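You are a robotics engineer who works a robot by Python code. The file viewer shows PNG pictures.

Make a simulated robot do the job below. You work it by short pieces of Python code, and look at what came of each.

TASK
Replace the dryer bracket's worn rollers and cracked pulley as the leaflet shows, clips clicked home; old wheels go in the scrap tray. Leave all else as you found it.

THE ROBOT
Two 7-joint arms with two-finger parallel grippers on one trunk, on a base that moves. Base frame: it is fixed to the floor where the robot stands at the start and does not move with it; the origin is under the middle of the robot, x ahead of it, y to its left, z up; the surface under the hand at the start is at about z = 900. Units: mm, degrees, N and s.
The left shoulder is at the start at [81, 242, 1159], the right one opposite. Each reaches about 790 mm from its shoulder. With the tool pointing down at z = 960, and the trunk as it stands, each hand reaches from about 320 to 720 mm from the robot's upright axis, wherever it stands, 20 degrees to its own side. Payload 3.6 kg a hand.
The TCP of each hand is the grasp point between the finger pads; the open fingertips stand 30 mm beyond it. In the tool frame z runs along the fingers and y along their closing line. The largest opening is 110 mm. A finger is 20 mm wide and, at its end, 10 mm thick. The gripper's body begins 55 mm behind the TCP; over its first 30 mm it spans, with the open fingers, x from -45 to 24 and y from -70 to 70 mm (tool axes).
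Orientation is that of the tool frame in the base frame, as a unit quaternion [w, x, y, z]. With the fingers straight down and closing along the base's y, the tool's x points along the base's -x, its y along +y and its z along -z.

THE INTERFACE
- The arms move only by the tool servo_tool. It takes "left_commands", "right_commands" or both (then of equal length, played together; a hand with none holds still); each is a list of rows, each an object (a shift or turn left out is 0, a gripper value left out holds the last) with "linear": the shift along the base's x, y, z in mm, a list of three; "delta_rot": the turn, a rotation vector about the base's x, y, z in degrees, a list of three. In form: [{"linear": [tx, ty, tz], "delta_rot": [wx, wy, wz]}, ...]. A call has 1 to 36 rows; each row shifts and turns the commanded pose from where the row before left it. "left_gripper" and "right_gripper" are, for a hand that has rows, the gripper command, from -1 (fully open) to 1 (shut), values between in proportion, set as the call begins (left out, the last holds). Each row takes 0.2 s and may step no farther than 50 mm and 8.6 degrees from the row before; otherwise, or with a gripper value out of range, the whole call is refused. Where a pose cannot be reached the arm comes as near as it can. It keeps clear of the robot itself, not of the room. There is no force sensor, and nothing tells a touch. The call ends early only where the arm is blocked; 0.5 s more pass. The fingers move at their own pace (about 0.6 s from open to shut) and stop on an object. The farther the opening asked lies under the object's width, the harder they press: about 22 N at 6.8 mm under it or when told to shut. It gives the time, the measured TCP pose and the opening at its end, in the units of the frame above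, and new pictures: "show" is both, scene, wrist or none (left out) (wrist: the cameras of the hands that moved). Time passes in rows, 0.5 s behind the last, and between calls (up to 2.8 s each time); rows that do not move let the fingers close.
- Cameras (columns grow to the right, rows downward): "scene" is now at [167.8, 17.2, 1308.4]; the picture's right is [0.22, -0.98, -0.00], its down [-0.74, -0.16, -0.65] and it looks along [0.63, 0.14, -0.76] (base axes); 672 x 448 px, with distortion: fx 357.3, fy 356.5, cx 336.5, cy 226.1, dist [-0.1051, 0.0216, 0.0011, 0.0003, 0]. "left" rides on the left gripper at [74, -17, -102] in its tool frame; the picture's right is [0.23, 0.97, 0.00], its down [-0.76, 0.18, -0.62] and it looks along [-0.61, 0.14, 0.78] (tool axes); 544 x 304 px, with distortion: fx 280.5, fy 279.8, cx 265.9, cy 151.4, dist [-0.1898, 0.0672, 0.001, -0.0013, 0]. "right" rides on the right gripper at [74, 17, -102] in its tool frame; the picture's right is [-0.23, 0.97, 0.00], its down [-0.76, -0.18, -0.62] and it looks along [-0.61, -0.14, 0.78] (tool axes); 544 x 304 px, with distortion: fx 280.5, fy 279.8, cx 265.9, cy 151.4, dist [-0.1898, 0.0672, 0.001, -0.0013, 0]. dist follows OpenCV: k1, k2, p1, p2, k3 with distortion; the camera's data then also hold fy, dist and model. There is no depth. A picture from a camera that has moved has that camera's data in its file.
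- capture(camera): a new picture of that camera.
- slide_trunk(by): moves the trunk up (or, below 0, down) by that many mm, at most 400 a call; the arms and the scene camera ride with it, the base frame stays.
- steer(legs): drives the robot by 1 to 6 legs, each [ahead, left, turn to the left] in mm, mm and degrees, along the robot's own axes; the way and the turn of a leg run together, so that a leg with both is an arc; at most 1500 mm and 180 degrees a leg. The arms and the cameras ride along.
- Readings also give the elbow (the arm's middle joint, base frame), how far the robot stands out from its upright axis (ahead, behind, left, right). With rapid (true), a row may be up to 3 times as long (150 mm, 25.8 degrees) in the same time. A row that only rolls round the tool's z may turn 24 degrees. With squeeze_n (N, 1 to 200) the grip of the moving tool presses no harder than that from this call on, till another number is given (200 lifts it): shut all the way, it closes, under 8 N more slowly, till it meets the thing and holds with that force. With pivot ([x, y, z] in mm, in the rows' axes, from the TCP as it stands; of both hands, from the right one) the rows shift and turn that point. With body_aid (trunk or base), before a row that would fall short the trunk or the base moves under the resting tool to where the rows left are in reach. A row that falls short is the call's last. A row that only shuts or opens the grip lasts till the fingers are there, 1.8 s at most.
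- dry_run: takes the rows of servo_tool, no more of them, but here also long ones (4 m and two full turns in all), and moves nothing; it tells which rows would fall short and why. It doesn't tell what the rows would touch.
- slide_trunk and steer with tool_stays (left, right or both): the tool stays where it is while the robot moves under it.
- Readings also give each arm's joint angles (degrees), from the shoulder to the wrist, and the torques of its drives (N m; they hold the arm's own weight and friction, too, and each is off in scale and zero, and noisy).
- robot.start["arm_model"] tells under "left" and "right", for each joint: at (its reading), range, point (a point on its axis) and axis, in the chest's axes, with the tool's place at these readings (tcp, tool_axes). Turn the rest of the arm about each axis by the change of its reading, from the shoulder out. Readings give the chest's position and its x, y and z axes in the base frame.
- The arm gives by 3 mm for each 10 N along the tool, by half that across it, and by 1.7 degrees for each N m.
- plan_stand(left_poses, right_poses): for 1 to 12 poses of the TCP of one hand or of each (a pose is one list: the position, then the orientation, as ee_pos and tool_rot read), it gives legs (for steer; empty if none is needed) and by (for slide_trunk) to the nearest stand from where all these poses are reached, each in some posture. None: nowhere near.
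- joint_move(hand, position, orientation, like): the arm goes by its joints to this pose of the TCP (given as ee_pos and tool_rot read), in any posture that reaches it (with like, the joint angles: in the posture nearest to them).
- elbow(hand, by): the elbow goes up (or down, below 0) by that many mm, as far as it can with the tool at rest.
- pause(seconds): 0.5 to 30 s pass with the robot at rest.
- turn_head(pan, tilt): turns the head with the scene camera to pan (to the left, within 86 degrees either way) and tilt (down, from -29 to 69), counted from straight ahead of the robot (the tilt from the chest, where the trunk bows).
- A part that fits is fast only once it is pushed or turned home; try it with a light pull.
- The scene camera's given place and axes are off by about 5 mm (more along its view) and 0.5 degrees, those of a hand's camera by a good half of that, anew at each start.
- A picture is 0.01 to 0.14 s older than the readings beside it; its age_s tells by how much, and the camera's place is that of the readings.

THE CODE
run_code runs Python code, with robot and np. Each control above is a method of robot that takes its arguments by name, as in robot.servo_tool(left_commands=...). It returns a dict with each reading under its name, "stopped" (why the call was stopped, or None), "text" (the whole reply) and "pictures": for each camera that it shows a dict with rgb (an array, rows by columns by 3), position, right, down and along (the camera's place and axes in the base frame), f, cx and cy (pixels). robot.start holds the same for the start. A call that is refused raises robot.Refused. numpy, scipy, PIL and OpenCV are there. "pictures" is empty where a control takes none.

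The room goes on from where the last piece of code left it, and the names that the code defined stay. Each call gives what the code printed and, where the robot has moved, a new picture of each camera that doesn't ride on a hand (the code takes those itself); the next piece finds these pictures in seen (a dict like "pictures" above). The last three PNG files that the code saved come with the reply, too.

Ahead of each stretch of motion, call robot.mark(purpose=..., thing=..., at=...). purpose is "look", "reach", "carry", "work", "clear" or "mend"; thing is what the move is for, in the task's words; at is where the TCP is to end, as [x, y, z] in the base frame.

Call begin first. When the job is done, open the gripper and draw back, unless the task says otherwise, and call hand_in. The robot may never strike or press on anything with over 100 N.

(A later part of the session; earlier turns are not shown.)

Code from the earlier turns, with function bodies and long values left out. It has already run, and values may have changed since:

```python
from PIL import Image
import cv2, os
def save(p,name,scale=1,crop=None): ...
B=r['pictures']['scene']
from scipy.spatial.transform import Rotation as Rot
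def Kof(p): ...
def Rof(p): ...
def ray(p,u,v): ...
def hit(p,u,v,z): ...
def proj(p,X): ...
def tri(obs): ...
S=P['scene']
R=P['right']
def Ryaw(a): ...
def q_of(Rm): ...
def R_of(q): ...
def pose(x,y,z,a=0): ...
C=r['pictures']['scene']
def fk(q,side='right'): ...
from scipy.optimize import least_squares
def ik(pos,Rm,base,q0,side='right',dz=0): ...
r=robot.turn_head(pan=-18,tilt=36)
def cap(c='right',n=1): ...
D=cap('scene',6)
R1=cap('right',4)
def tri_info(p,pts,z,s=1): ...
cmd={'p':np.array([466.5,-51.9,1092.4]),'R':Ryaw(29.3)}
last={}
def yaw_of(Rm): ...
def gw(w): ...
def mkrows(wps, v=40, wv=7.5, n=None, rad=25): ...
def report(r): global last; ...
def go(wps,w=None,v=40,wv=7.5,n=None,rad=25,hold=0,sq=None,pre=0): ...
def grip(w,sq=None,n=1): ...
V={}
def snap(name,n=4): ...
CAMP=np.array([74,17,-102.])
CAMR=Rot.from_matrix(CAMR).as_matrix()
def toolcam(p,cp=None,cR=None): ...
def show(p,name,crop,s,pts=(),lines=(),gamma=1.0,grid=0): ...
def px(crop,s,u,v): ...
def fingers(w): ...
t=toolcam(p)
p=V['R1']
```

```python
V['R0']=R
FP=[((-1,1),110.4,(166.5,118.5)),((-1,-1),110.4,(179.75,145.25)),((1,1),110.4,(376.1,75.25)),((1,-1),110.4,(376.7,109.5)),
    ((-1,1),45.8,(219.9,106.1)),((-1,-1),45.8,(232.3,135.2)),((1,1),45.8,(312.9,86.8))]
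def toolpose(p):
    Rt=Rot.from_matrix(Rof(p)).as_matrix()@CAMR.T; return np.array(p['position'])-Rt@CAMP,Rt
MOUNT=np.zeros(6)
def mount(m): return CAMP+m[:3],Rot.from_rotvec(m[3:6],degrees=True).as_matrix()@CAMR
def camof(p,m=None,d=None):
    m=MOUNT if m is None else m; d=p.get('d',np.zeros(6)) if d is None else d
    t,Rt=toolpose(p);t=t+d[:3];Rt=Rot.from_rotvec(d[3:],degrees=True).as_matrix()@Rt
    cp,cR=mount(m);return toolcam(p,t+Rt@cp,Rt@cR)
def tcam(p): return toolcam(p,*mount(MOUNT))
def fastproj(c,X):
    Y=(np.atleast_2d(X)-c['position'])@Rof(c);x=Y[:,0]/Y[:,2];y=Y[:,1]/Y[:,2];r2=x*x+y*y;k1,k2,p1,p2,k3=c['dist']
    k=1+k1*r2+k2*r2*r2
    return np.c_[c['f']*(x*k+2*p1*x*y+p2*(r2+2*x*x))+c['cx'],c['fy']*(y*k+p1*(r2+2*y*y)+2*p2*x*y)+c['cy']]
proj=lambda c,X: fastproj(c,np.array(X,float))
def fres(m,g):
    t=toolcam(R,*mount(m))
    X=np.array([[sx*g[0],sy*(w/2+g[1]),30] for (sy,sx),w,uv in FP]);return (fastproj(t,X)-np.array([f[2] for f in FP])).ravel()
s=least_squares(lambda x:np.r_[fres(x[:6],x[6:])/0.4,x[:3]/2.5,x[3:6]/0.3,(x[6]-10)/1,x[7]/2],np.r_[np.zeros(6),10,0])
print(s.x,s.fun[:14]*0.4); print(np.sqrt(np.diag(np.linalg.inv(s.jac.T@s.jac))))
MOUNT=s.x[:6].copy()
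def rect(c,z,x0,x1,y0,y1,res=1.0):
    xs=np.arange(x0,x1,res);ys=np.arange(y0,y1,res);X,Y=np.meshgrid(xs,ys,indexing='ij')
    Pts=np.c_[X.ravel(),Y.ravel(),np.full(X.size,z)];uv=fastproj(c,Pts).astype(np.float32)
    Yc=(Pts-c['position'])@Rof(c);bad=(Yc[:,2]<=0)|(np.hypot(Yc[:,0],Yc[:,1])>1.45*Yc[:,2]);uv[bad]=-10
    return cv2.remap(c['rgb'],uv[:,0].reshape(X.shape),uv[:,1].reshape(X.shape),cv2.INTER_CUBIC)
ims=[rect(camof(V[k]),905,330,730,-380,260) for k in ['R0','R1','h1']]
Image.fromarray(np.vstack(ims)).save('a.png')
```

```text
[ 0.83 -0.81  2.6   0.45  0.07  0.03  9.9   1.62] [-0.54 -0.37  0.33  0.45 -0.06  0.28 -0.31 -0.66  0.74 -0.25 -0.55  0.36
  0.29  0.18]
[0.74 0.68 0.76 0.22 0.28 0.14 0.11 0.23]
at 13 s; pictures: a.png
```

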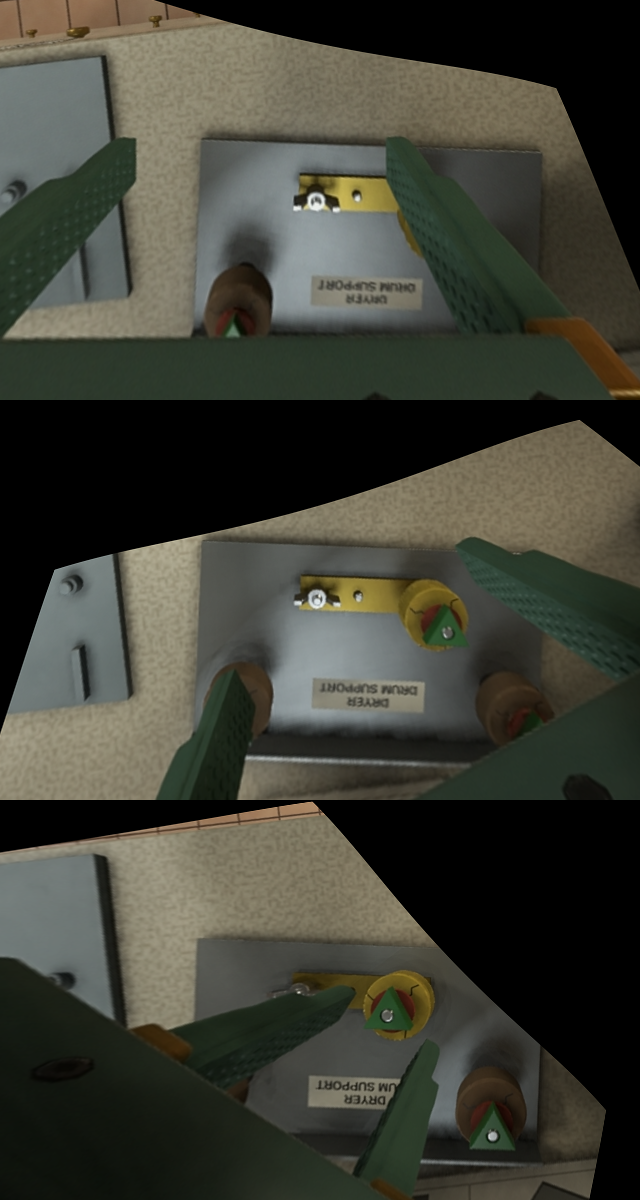

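```python
ZC=903.0
BOX=(330,760,-950,300)
def hp(im):
    g=np.log(im.astype(np.float32).mean(2)+5);return cv2.GaussianBlur(g,(0,0),0.8)-cv2.GaussianBlur(g,(0,0),4)
def cmask(im):
    f=cv2.GaussianBlur(im.astype(np.float32),(0,0),2)+1e-3;r,g,b=f[...,0],f[...,1],f[...,2]
    m=(r/g>1.0)&(r/g<1.25)&(b/g>0.66)&(b/g<0.92)&(g>35)
    return m.astype(np.uint8)
RC={}
def getrect(k):
    c=camof(V[k]);im=rect(c,ZC,*BOX);RC[k]=(c,hp(im),cv2.erode(cmask(im),np.ones((37,37),np.uint8)),ZC)
def match(k1,k2,step=22,h=16,sr=9,thr=0.62):
    c1,a,ma,z1=RC[k1];c2,b,mb,z2=RC[k2];out=[]
    for i in range(h+sr,a.shape[0]-h-sr-1,step):
        for j in range(h+sr,a.shape[1]-h-sr-1,step):
            if not(ma[i,j] and mb[i,j]) or BOX[0]+i<331-0.116*(BOX[2]+j)+22: continue
            r_=cv2.matchTemplate(b[i-h-sr:i+h+sr+1,j-h-sr:j+h+sr+1],a[i-h:i+h+1,j-h:j+h+1],cv2.TM_CCOEFF_NORMED)
            y,x=np.unravel_index(r_.argmax(),r_.shape)
            if r_[y,x]<thr or min(y,x)==0 or max(y,x)==2*sr: continue
            dy=0.5*(r_[y-1,x]-r_[y+1,x])/(r_[y-1,x]-2*r_[y,x]+r_[y+1,x]);dx=0.5*(r_[y,x-1]-r_[y,x+1])/(r_[y,x-1]-2*r_[y,x]+r_[y,x+1])
            X1=[BOX[0]+i,BOX[2]+j,z1];X2=[BOX[0]+i+y+dy-sr,BOX[2]+j+x+dx-sr,z2]
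            out.append(np.r_[proj(c1,X1)[0],proj(c2,X2)[0]])
    return np.array(out).reshape(-1,4)
def norm_rays(p,uv):
    x=cv2.undistortPointsIter(np.array(uv,float).reshape(-1,1,2),Kof(p),np.array(p['dist'],float),None,None,(3,50,1e-9))[:,0]
    return np.c_[x,np.ones(len(x))]
MT={}
def addview(k,maxn=30):
    getrect(k)
    for j in list(RC):
        if j!=k and (k,j) not in MT and (j,k) not in MT:
            m=match(j,k)
            if len(m)>=4:
                if len(m)>maxn: m=m[np.linspace(0,len(m)-1,maxn).astype(int)]
                MT[(j,k)]=(norm_rays(R,m[:,:2]),norm_rays(R,m[:,2:]))
    return [(a,len(b[0])) for a,b in MT.items() if k in a]
for k in ['R0','R1','h1']: print(addview(k))
OBS={}
def ob(name,k,uv): OBS.setdefault(name,{})[k]=np.array(uv,float)
ob('P','R1',px((295,80),10,445,553));ob('P','h1',px((190,30),8,585,563))
ob('lab1','R1',px((110,60),6,704,473));ob('lab2','R1',px((110,60),6,672,577));
ob('lab2','h1',px((0,0),2.5,684,483));ob('lab1','h1',px((0,0),2.5,637,449))
ob('FR','R1',px((0,0),2.5,364,16));ob('FR','h1',px((0,0),2.5,257,419));ob('FR','R0',px((0,0),2,436,215))
G=np.array([9.9,1.62]);PT={}
def BA(verbose=True):
    global MOUNT,ZC,G
    ks=list(RC);nm=[n for n in OBS if len(OBS[n])>=2]
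    X0=[tri([(camof(V[k]),*uv) for k,uv in OBS[n].items()])[0] for n in nm]
    x0=np.r_[MOUNT,G,ZC,np.concatenate([V[k].get('d',np.zeros(6)) for k in ks]),np.ravel(X0)]
    def f(x,parts=False):
        m=x[:6];z=x[8];ds=x[9:9+6*len(ks)].reshape(-1,6);Xs=x[9+6*len(ks):].reshape(-1,3)
        cs={k:camof(V[k],m,d) for k,d in zip(ks,ds)}
        r1=np.r_[fres(m,x[6:8])/0.5,m[:3]/2.5,m[3:]/0.3,(x[6]-10)/1,x[7]/2,(ds[:,:3]/0.6).ravel(),(ds[:,3:]/0.12).ravel()]
        r2=[]
        for (a,b),(ra,rb) in MT.items():
            o=[]
            for c,rr in((cs[a],ra),(cs[b],rb)):
                d=rr@Rof(c).T;o.append((c['position']+d*((z-c['position'][2])/d[:,2])[:,None])[:,:2])
            e=(o[0]-o[1]).ravel()/0.35;r2.append(np.sign(e)*np.sqrt(2*np.log1p(e*e/2)))
        r3=[(fastproj(cs[k],X)[0]-uv)/0.35 for n,X in zip(nm,Xs) for k,uv in OBS[n].items()]
        r2=np.concatenate(r2);r3=np.concatenate(r3)
        return (r1,r2,r3) if parts else np.r_[r1,r2,r3]
    s=least_squares(f,x0,max_nfev=30);x=s.x;sd=np.sqrt(np.diag(np.linalg.inv(s.jac.T@s.jac)))
    MOUNT=x[:6].copy();G=x[6:8].copy();ZC=x[8]
    for i,k in enumerate(ks): V[k]['d']=x[9+6*i:15+6*i].copy()
    for i,n in enumerate(nm): PT[n]=x[9+6*len(ks)+3*i:][:3].copy()
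    print('mount',MOUNT,'sd',sd[:6],'G',G,'ZC',round(ZC,2),round(sd[8],2),'rms',[round(float(np.sqrt(np.mean(a**2))),2) for a in f(x,True)])
    if verbose:
        for k in ks: print(k,V[k]['d'])
    for i,n in enumerate(nm): print(n,PT[n],sd[9+6*len(ks)+3*i:][:3])
BA()
```

```text
[]
[(('R0', 'R1'), 16)]
[(('R0', 'h1'), 30)]
mount [ 1.15 -1.74  2.35  0.13  0.   -0.1 ] sd [0.52 0.37 0.78 0.11 0.11 0.12] G [9.92 1.68] ZC 900.73 1.12 rms [0.73, 0.3, 0.79]
R0 [ 0.47  0.41  0.75  0.07 -0.08 -0.  ]
R1 [-0.44 -0.37 -0.09 -0.03  0.03 -0.  ]
h1 [-0.03 -0.03 -0.66  0.03  0.03  0.01]
P [521.6   34.17 973.22] [0.7  0.52 1.09]
lab1 [602.97 -66.64 910.05] [1.07 0.74 1.39]
lab2 [632.8  -67.99 909.79] [1.23 0.8  1.43]
FR [ 469.25 -176.46  906.5 ] [0.73 0.89 1.26]
at 13 s; pictures: none, as the robot has not moved
```

```python
def circ(c,r,a0=0,a1=360,n=60):
    a=np.radians(np.linspace(a0,a1,n));return np.c_[c[0]+r*np.cos(a),c[1]+r*np.sin(a),np.full(n,c[2])]
def hits(c,uvs,z): return np.array([hit(c,u,v,z) for u,v in uvs])
def cfit(Pn,r=None):
    if r is None:
        s=least_squares(lambda x:np.hypot(Pn[:,0]-x[0],Pn[:,1]-x[1])-x[2],[*Pn[:,:2].mean(0),10]);return s.x,float(np.std(s.fun))
    s=least_squares(lambda x:np.hypot(Pn[:,0]-x[0],Pn[:,1]-x[1])-r,Pn[:,:2].mean(0));return np.r_[s.x,r],float(np.std(s.fun))
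def onaxis(c,uvs,xy):
    s=least_squares(lambda x:np.linalg.norm(hits(c,uvs,x[0])[:,:2]-xy,axis=1)-x[1],[950,15]);return s.x,float(np.std(s.fun))
c=camof(V['h1']);cr=(190,30)
U=lambda L,cr=cr,s=8:[px(cr,s,*u) for u in L]
top=U([(408,405),(820,512),(528,757)]);bot=U([(413,358),(815,462)])
for z in (971,972,973):
    tri_info(c,top,z)
Vt=hits(c,top,972)
for i in range(2):
    s=least_squares(lambda z:hit(c,*bot[i],z[0])[:2]-Vt[i,:2],[965]);print('bottom z',s.x,s.fun)
xy=Vt.mean(0)[:2]
print('washer outline near side',onaxis(c,U([(470,352),(530,316),(590,306),(660,320),(730,370),(770,430)]),xy))
print('washer far side/top',onaxis(c,U([(388,490),(400,555),(435,608),(470,637),(650,664),(700,645),(745,600),(765,570)]),xy))
print('pulley top',onaxis(c,U([(280,430),(300,320),(400,210),(500,165),(600,153),(700,175),(800,245),(895,420),(880,520),(800,640),(640,710),(440,680),(330,570)]),xy))
print('hole',cfit(hits(c,U([(520,565),(650,565),(585,618),(540,600),(630,600),(540,522),(630,522)]),972)))
print('shaft',cfit(hits(c,U([(531,560),(639,560),(585,606),(548,592),(622,592)]),972)))
show(V['h1'],'a.png',(360,40,470,145),10,gamma=0.7)
Dn=cap('scene',6);show(Dn,'b.png',(365,265,445,335),12,gamma=0.7)
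```

```text
centre [522.5   33.28 971.  ] r [18.99 18.79 18.82] ang [178.08  57.83 -61.53]
centre [522.15  33.67 972.  ] r [18.87 18.68 18.7 ] ang [178.08  57.83 -61.53]
centre [521.79  34.07 973.  ] r [18.75 18.56 18.58] ang [178.08  57.83 -61.53]
bottom z [963.1] [-0.27 -0.16]
bottom z [963.11] [0.15 0.21]
washer outline near side (array([958.05,  15.65]), 0.23414017908938706)
washer far side/top (array([961.37,  16.25]), 0.14328945963707493)
pulley top (array([951.76,  26.27]), 0.3395246536099005)
hole (array([522.03,  33.73,   4.98]), 0.07763965699207326)
shaft (array([521.8 ,  33.96,   4.21]), 0.030349058165832787)
at 13 s; pictures: a.png, b.png
```

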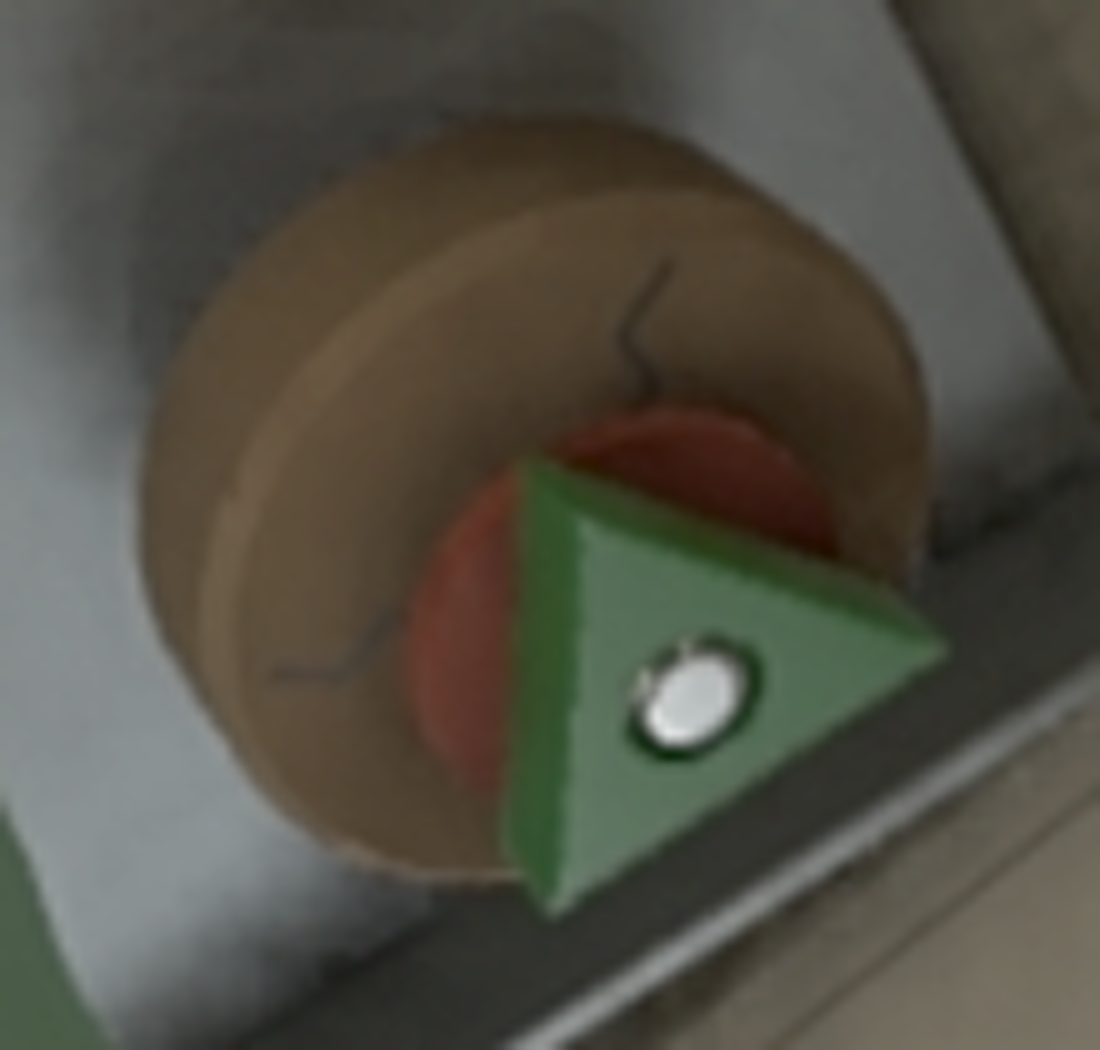

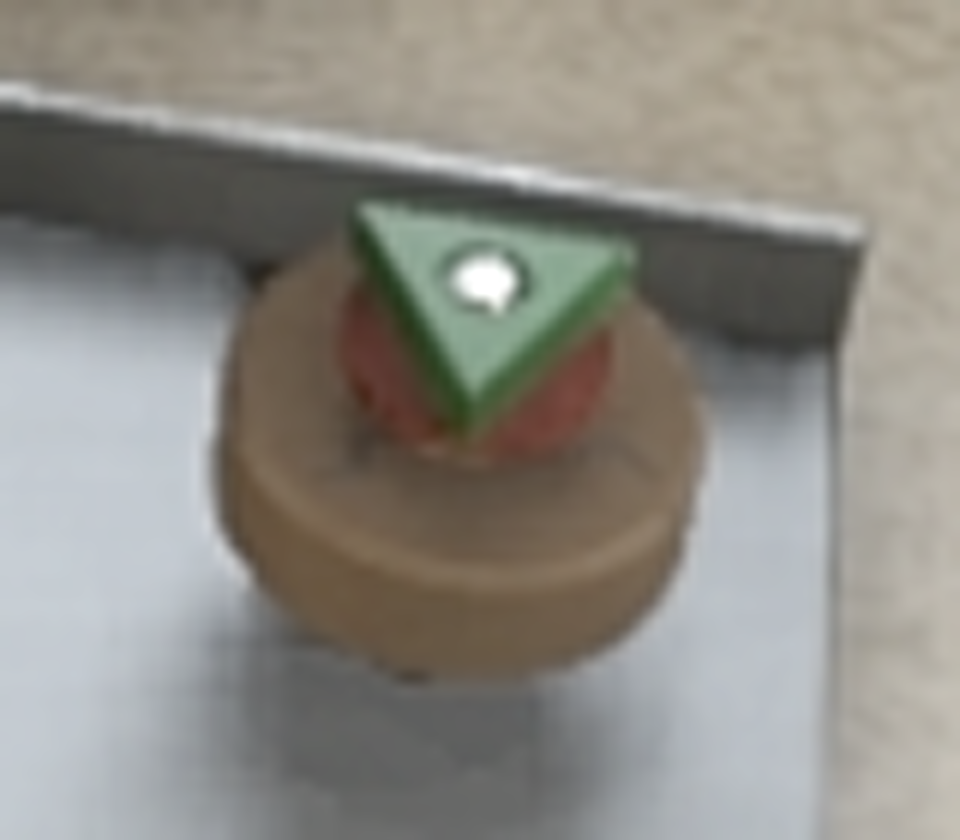

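```python
def actual(p):
    t,Rt=toolpose(p);d=p.get('d',np.zeros(6));return t+d[:3],Rot.from_rotvec(d[3:],degrees=True).as_matrix()@Rt
a,Ra=actual(V['h1']);print(a,a-cmd['p'],Rot.from_matrix(Ra@cmd['R'].T).as_rotvec(degrees=True))
off=a-cmd['p']
tg=np.array([524.6,37.7,994.7])-off
robot.mark(purpose="reach",thing="pulley's clip",at=[524.6,37.7,994.7])
go([(*tg,-31.7)],v=15)
p=snap('g1');print(toolpose(p)[0]);print(addview('g1'))
c=camof(p)
tri3=np.r_[Vt,Vt[:1]]
show(p,'a.png',(190,50,370,180),8,lines=[proj(c,tri3)]+[proj(tcam(p),l) for l in fingers(p['w']+2*G[1])],gamma=0.7)
```

```text
[ 520.94   41.4  1028.58] [-0.06 -0.6  -0.42] [ 0.09  0.25 -0.35]
t 13.9 ee [524.4  37.8 995.8] err [-0.26 -0.5   0.68] rot err [-0.11  0.03 -0.46] w 45.8 stopped None
   q [110.8, 18.4, -99.4, 92.7, -111.0, 101.0, -77.2] tau [14.69, -1.15, 6.91, -1.0, 0.24, -0.01, -0.12]
[524.92  36.29 994.28]
[(('R0', 'g1'), 29), (('h1', 'g1'), 30)]
at 14 s; pictures: scene, a.png
```

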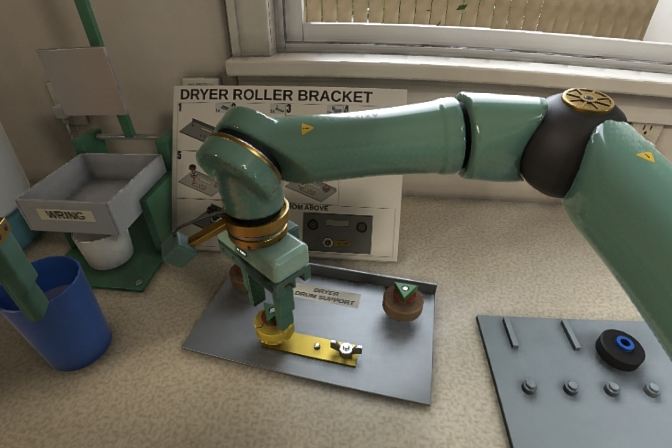

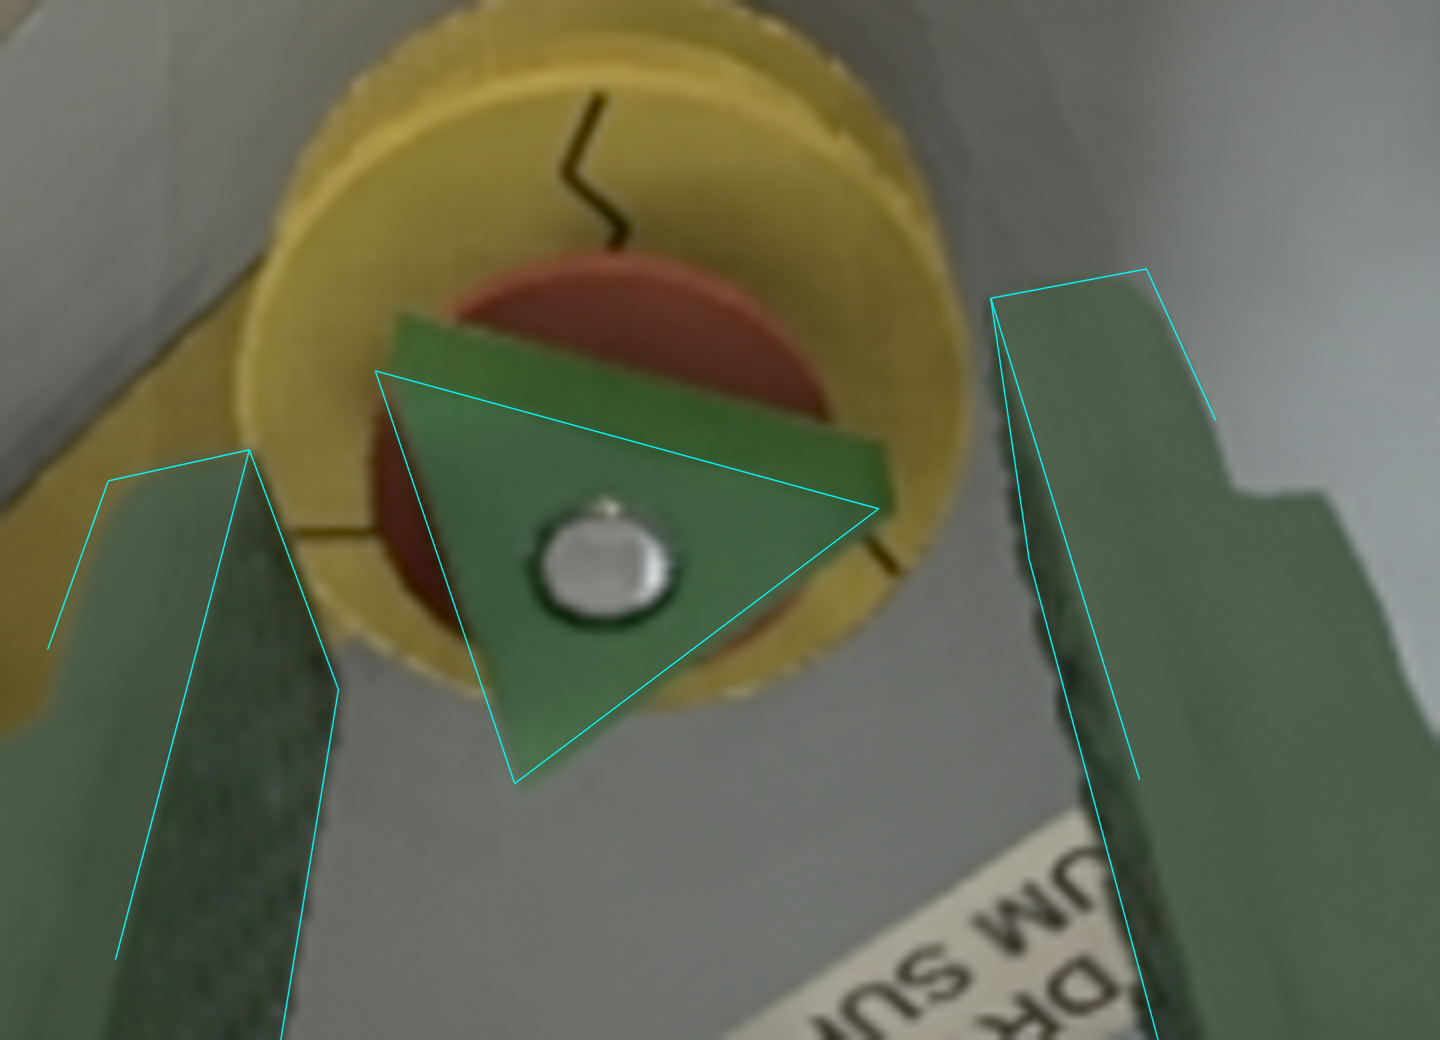

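```python
cr=(190,50)
top1=[px(cr,8,*u) for u in [(387,373),(897,512),(524,793)]]
for i in range(3): ob('cv%d'%i,'h1',top[i]);ob('cv%d'%i,'g1',top1[i])
ob('P','g1',px(cr,8,605,568))
ob('cv2','R1',px((295,80),10,551,672));ob('cv1','R1',px((295,80),10,551,672));del OBS['cv2']['R1']
ob('cv2','R1',px((295,80),10,257,586));ob('cv0','R1',px((295,80),10,535,402))
# fuse reading + picture pose + command as the prior
def toolpose(p):
    if 'tp' in p: return p['tp']
    Rt=Rot.from_matrix(Rof(p)).as_matrix()@CAMR.T;t=np.array(p['position'])-Rt@CAMP
    if p.get('ee') is not None and 'Rt' in p:
        t=0.35*t+0.65*p['ee'];Rt=Rot.from_matrix([Rt,p['Rt']]).mean().as_matrix()
    p['tp']=(t,Rt);return p['tp']
BA()
def intool(p,X):
    a,Ra=actual(p);return (np.array(X)-a)@Ra
print(actual(V['g1'])[0],intool(V['g1'],[PT['cv%d'%i] for i in range(3)]),intool(V['g1'],PT['P']))
for z in (21,22,23): tri_info(tcam(p),top1,z)
```

```text
mount [ 0.94 -1.72  2.54  0.14  0.04 -0.08] sd [0.5  0.31 0.77 0.08 0.09 0.12] G [9.9  1.61] ZC 899.56 0.91 rms [0.77, 0.33, 0.7]
R0 [ 0.51  0.49  0.92  0.05 -0.1   0.02]
R1 [ 0.01 -0.29  0.21  0.02 -0.03 -0.06]
h1 [-0.46  0.42 -0.21  0.02 -0.04  0.03]
g1 [-0.06 -0.62 -0.93  0.06  0.15 -0.01]
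P [522.55  34.58 972.3 ] [0.56 0.44 0.93]
lab1 [604.16 -66.62 908.99] [0.91 0.69 1.23]
lab2 [634.09 -67.97 908.75] [1.05 0.74 1.28]
FR [ 469.94 -176.85  905.38] [0.66 0.81 1.09]
cv0 [503.58  35.31 972.59] [0.52 0.43 0.92]
cv1 [532.1   50.77 973.25] [0.61 0.45 0.97]
cv2 [531.2   18.19 972.84] [0.57 0.44 0.91]
[524.52  36.65 994.34] [[ 16.97 -12.17  21.85]
 [  1.04  16.09  21.02]
 [-15.53 -11.98  21.52]] [ 0.51 -2.7  22.05]
centre [ 1.13 -2.61 21.  ] r [18.93 18.81 18.89] ang [ -29.88   90.05 -150.23]
centre [ 0.52 -2.75 22.  ] r [19.09 18.97 19.05] ang [ -29.88   90.05 -150.23]
centre [-0.09 -2.9  23.  ] r [19.24 19.12 19.21] ang [ -29.88   90.05 -150.23]
at 14 s; pictures: none, as the robot has not moved
```

```python
def tshift(dx,dy,dz=0): return (*(cmd['p']+cmd['R']@np.array([dx,dy,0])+[0,0,dz]),yaw_of(cmd['R']))
go([tshift(0.4,1.9,0.5)],n=1)
grip(0)
p=snap('g1c');GR={'Pclip':(cmd['p'].copy(),yaw_of(cmd['R']))}
show(p,'a.png',(190,50,370,180),8,gamma=0.7)
```

```text
t 14.9 ee [523.8  40.2 995.2] err [-1.51  0.07 -0.42] rot err [-0.11  0.03 -0.46] w 45.8 stopped None
   q [110.8, 18.0, -99.4, 92.1, -110.9, 101.0, -77.3] tau [15.88, -1.19, 7.41, -0.54, 0.37, 0.15, -0.08]
t 15.7 ee [523.3  40.3 995.6] err [-2.01  0.17 -0.02] rot err [-0.3  0.2 -0.1] w 27.5 stopped None
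   q [110.8, 17.9, -99.4, 92.0, -110.8, 101.1, -77.7] tau [15.25, -0.82, 6.81, -0.77, 0.22, 0.07, -0.15]
at 16 s; pictures: scene, a.png
```

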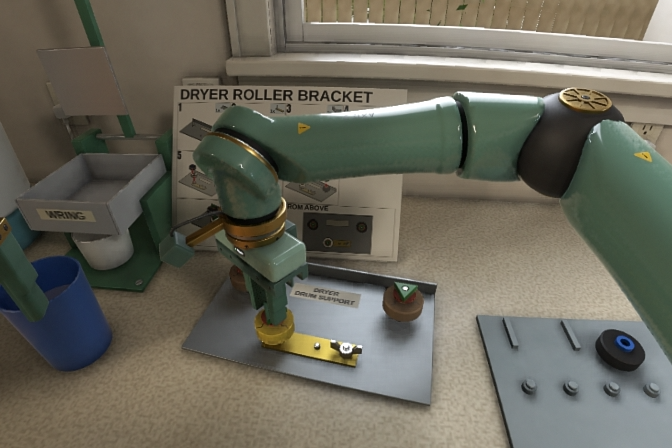

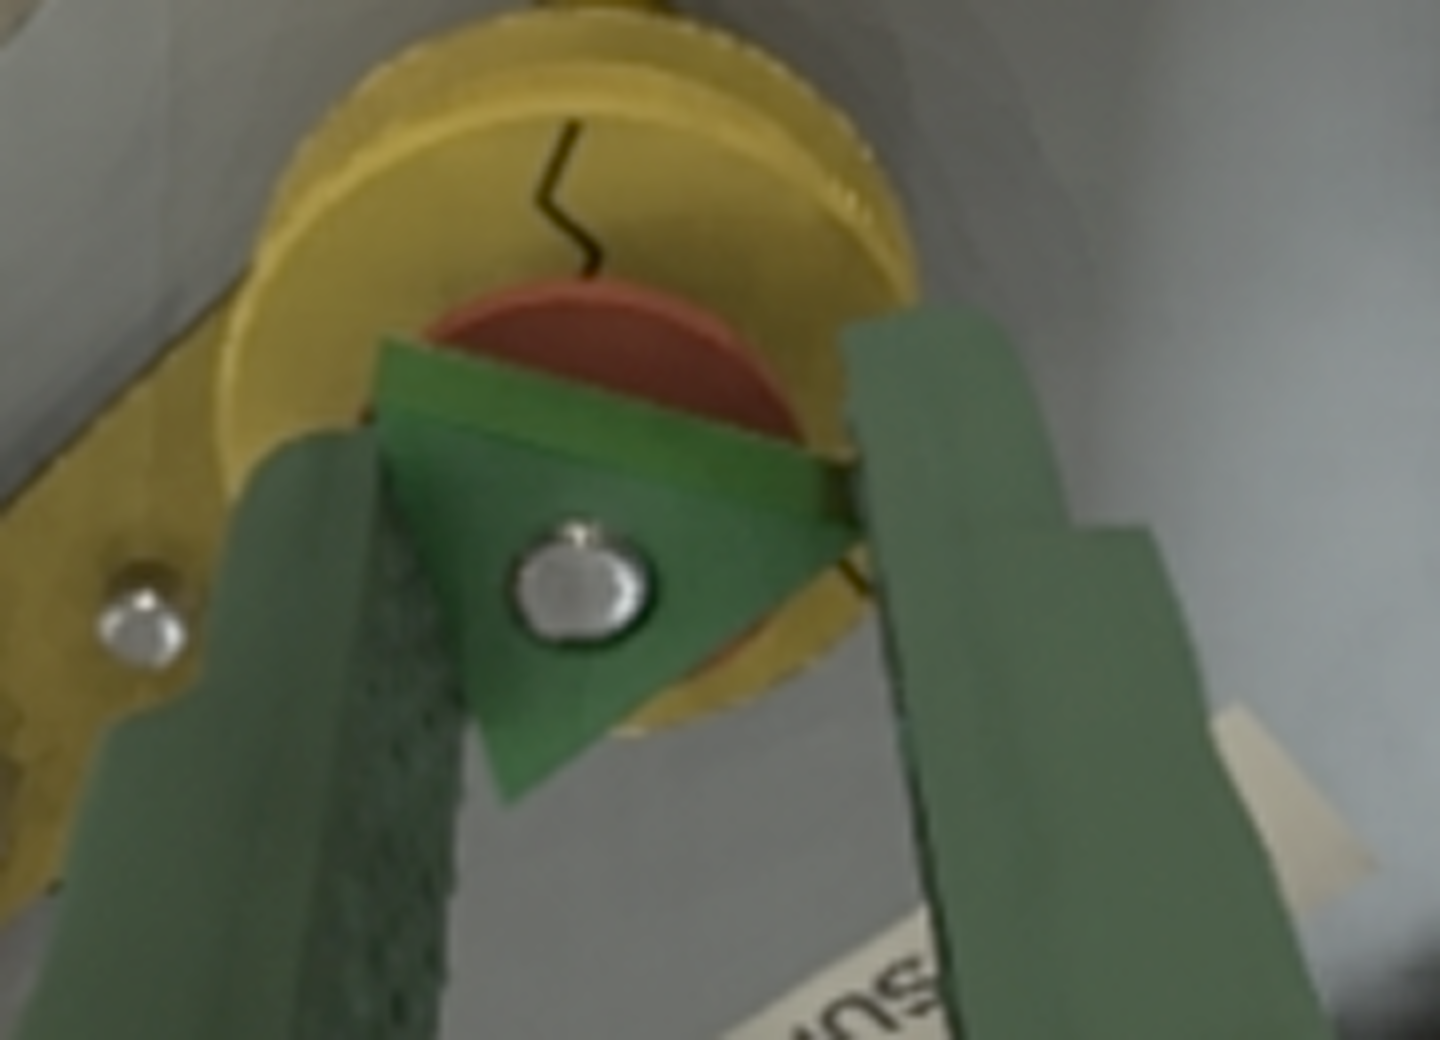

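```python
robot.mark(purpose="work",thing="pulley's clip",at=[524,40,1020])
go([tshift(0,0,25)],v=4)
p=snap('u1');show(p,'a.png',(190,30,370,180),7,gamma=0.7)
```

```text
t 17.7 ee [ 525.1   42.  1021.2] err [-0.21  1.87  0.58] rot err [-0.22  0.06 -0.1 ] w 27.5 stopped None
   q [113.7, 17.8, -98.6, 91.2, -109.0, 103.5, -79.6] tau [15.38, -0.48, 7.03, -0.83, 0.28, 0.14, -0.14]
at 18 s; pictures: scene, a.png
```

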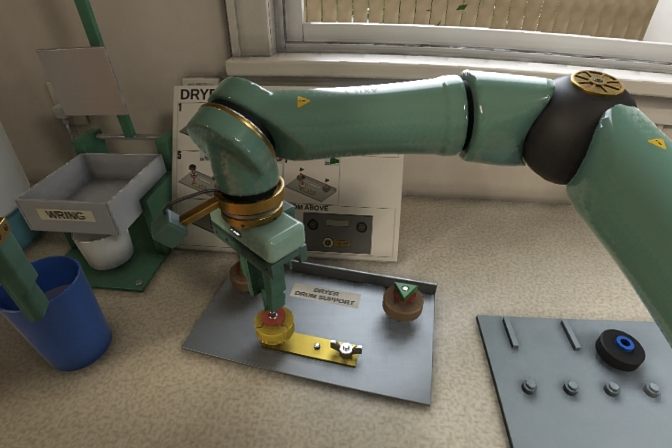

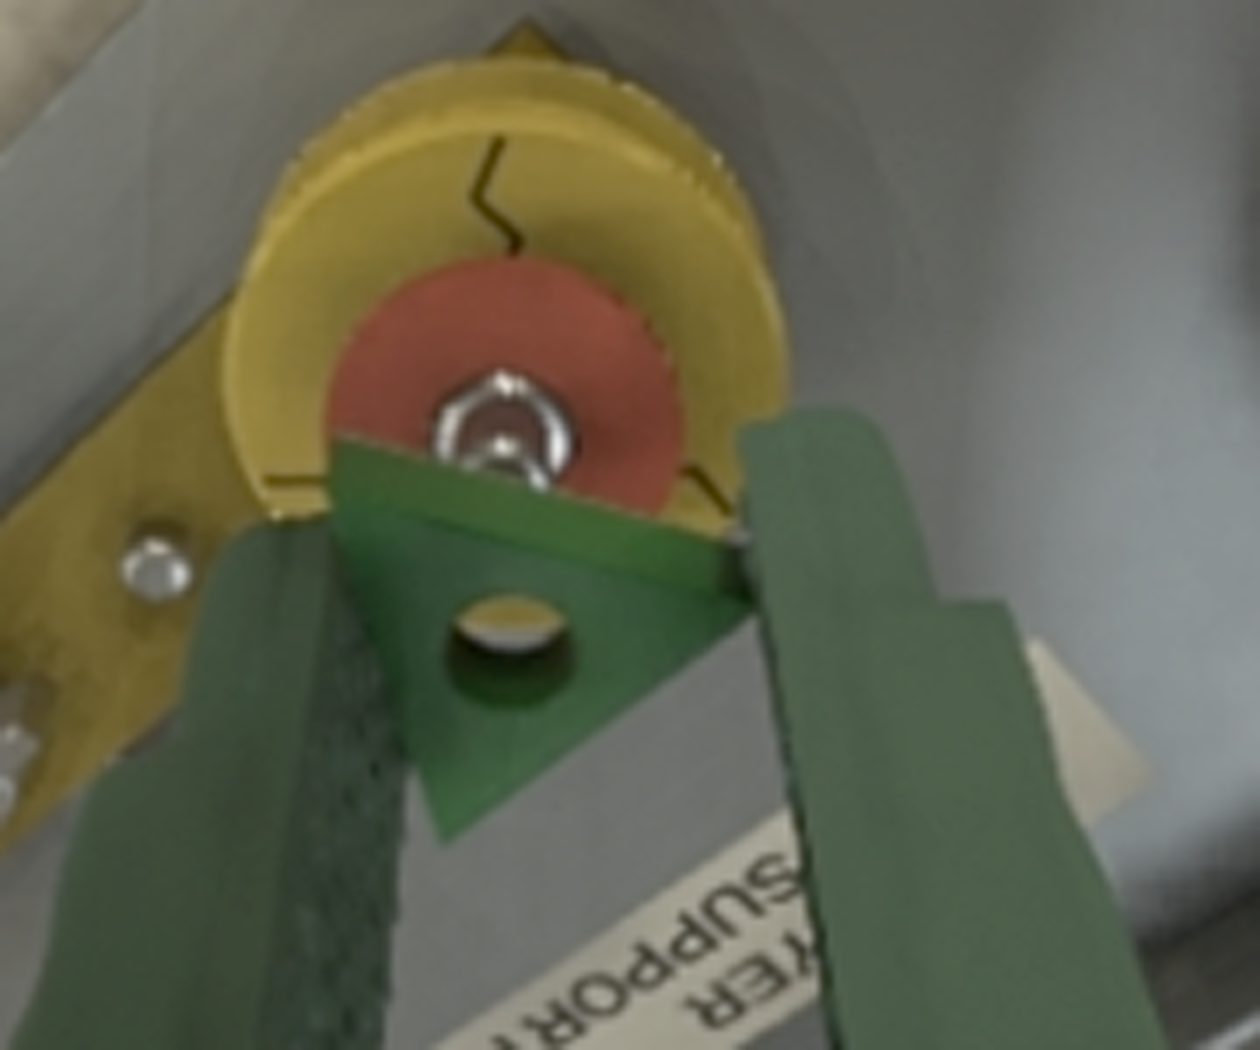

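```python
c1=camof(V['R1'])
print('peg1',tri([(c1,50/2.5,52/2.5),(D,1058/2,769/2),(B,529/2,505/2),(C,856/2,77/2),(S,1213/2,530/2)]))
for uvD,uvB,uvC in [((1143,772),(574,469),(917,57)),((1226,774),(615,436),(974,38)),((1307,775),(651,406),(1029,21))]:
    print(hit(D,uvD[0]/2,uvD[1]/2,915),hit(B,uvB[0]/2,uvB[1]/2,915),hit(C,uvC[0]/2,uvC[1]/2,915))
print(hit(D,1058/2,769/2,915),hit(c1,50/2.5,52/2.5,915))
rows,Q=mkrows([(522,-150,1020,-32),(520,-296,992,-32)],rad=80)
print(robot.dry_run(right_commands=rows)['text'])
```

```text
peg1 (array([ 504.57, -292.06,  922.81]), [4.0, 2.1, 3.1, 0.5, 4.0])
[ 513.14 -349.37  915.  ] [ 521.65 -352.1   915.  ] [ 517.17 -352.36  915.  ]
[ 519.18 -404.47  915.  ] [ 527.91 -407.9   915.  ] [ 523.43 -406.98  915.  ]
[ 525.82 -459.55  915.  ] [ 535.22 -463.51  915.  ] [ 528.79 -462.27  915.  ]
[ 507.46 -294.27  915.  ] [ 510.75 -303.06  915.  ]
every row is in reach
at 18 s; pictures: scene
```

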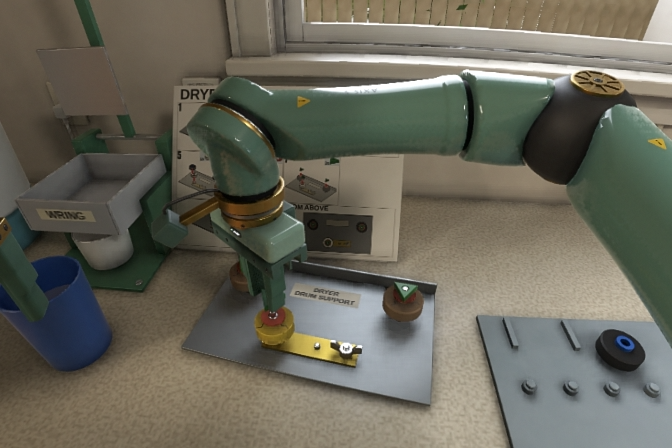

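```python
LOG=[]
_rep=report
def report(r):
    _rep(r);LOG.append(np.r_[cmd['p'],np.array(r['right_ee_pos'])-cmd['p'],Rot.from_matrix(R_of(r['right_tool_rot'])@cmd['R'].T).as_rotvec(degrees=True)])
robot.mark(purpose="carry",thing="pulley's clip",at=[513,-298,990])
go([(520,-170,1022,-31.7),(513,-298,990,-31.7)],rad=80)
p=snap('k1');save(p,'a.png',2.5)
```

```text
t 20.3 ee [ 511.9 -297.3  990.5] err [-1.1  0.7  0.5] rot err [-0.22  0.06 -0.1 ] w 27.5 stopped None
   q [122.8, 86.6, -107.9, 140.9, -122.2, 112.7, -101.9] tau [4.7, -5.37, 5.49, -0.16, 0.2, 0.16, -0.1]
at 20 s; pictures: scene, a.png
```

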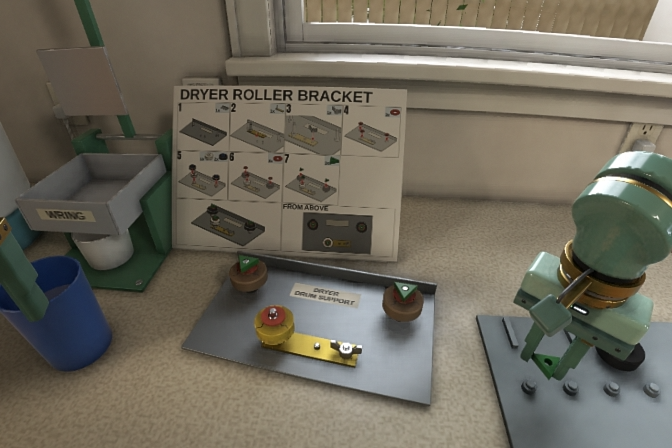

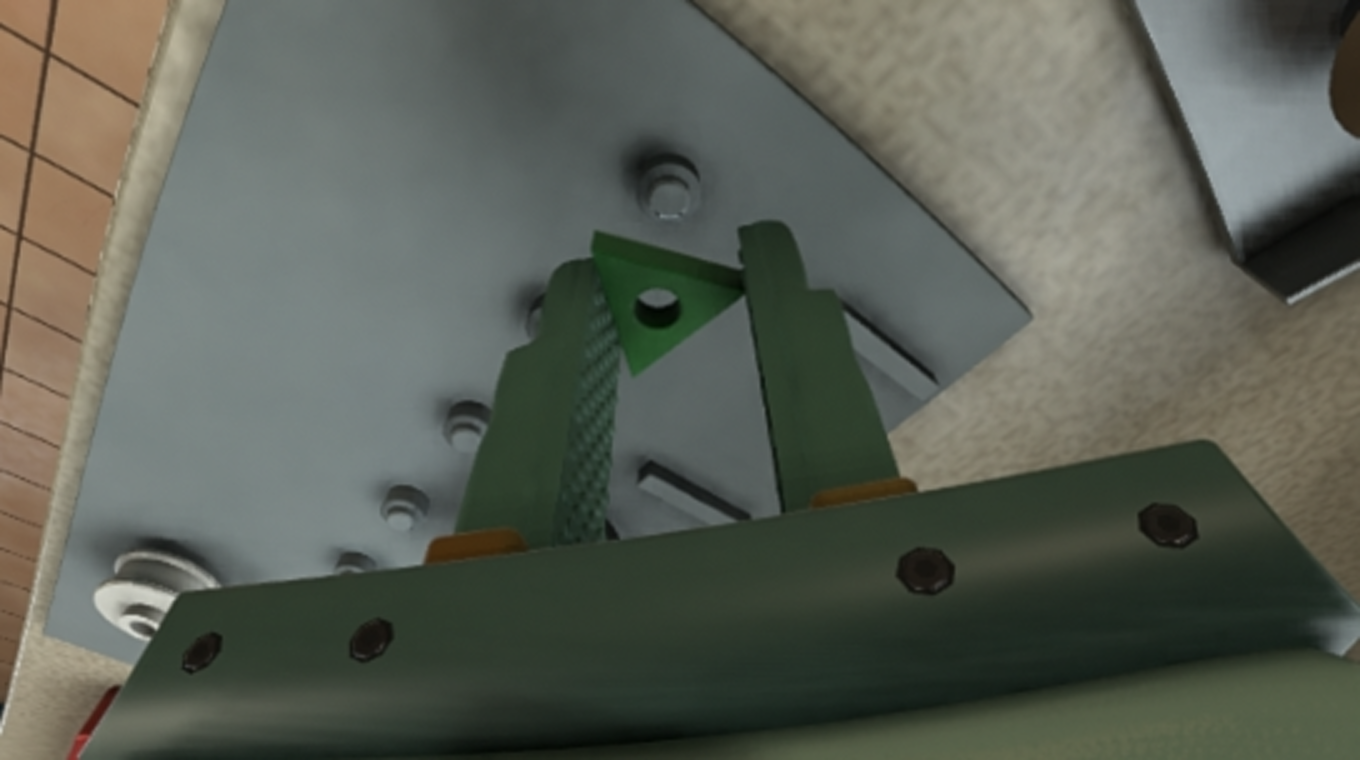

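```python
show(V['k1'],'a.png',(235,45,305,160),10,gamma=0.7)
show(V['R1'],'b.png',(0,0,50,45),16,gamma=0.7)
D2=cap('scene',10)
show(D2,'c.png',(165,80,415,270),6,gamma=0.75)
```

```text
at 20 s; pictures: a.png, b.png, c.png
```

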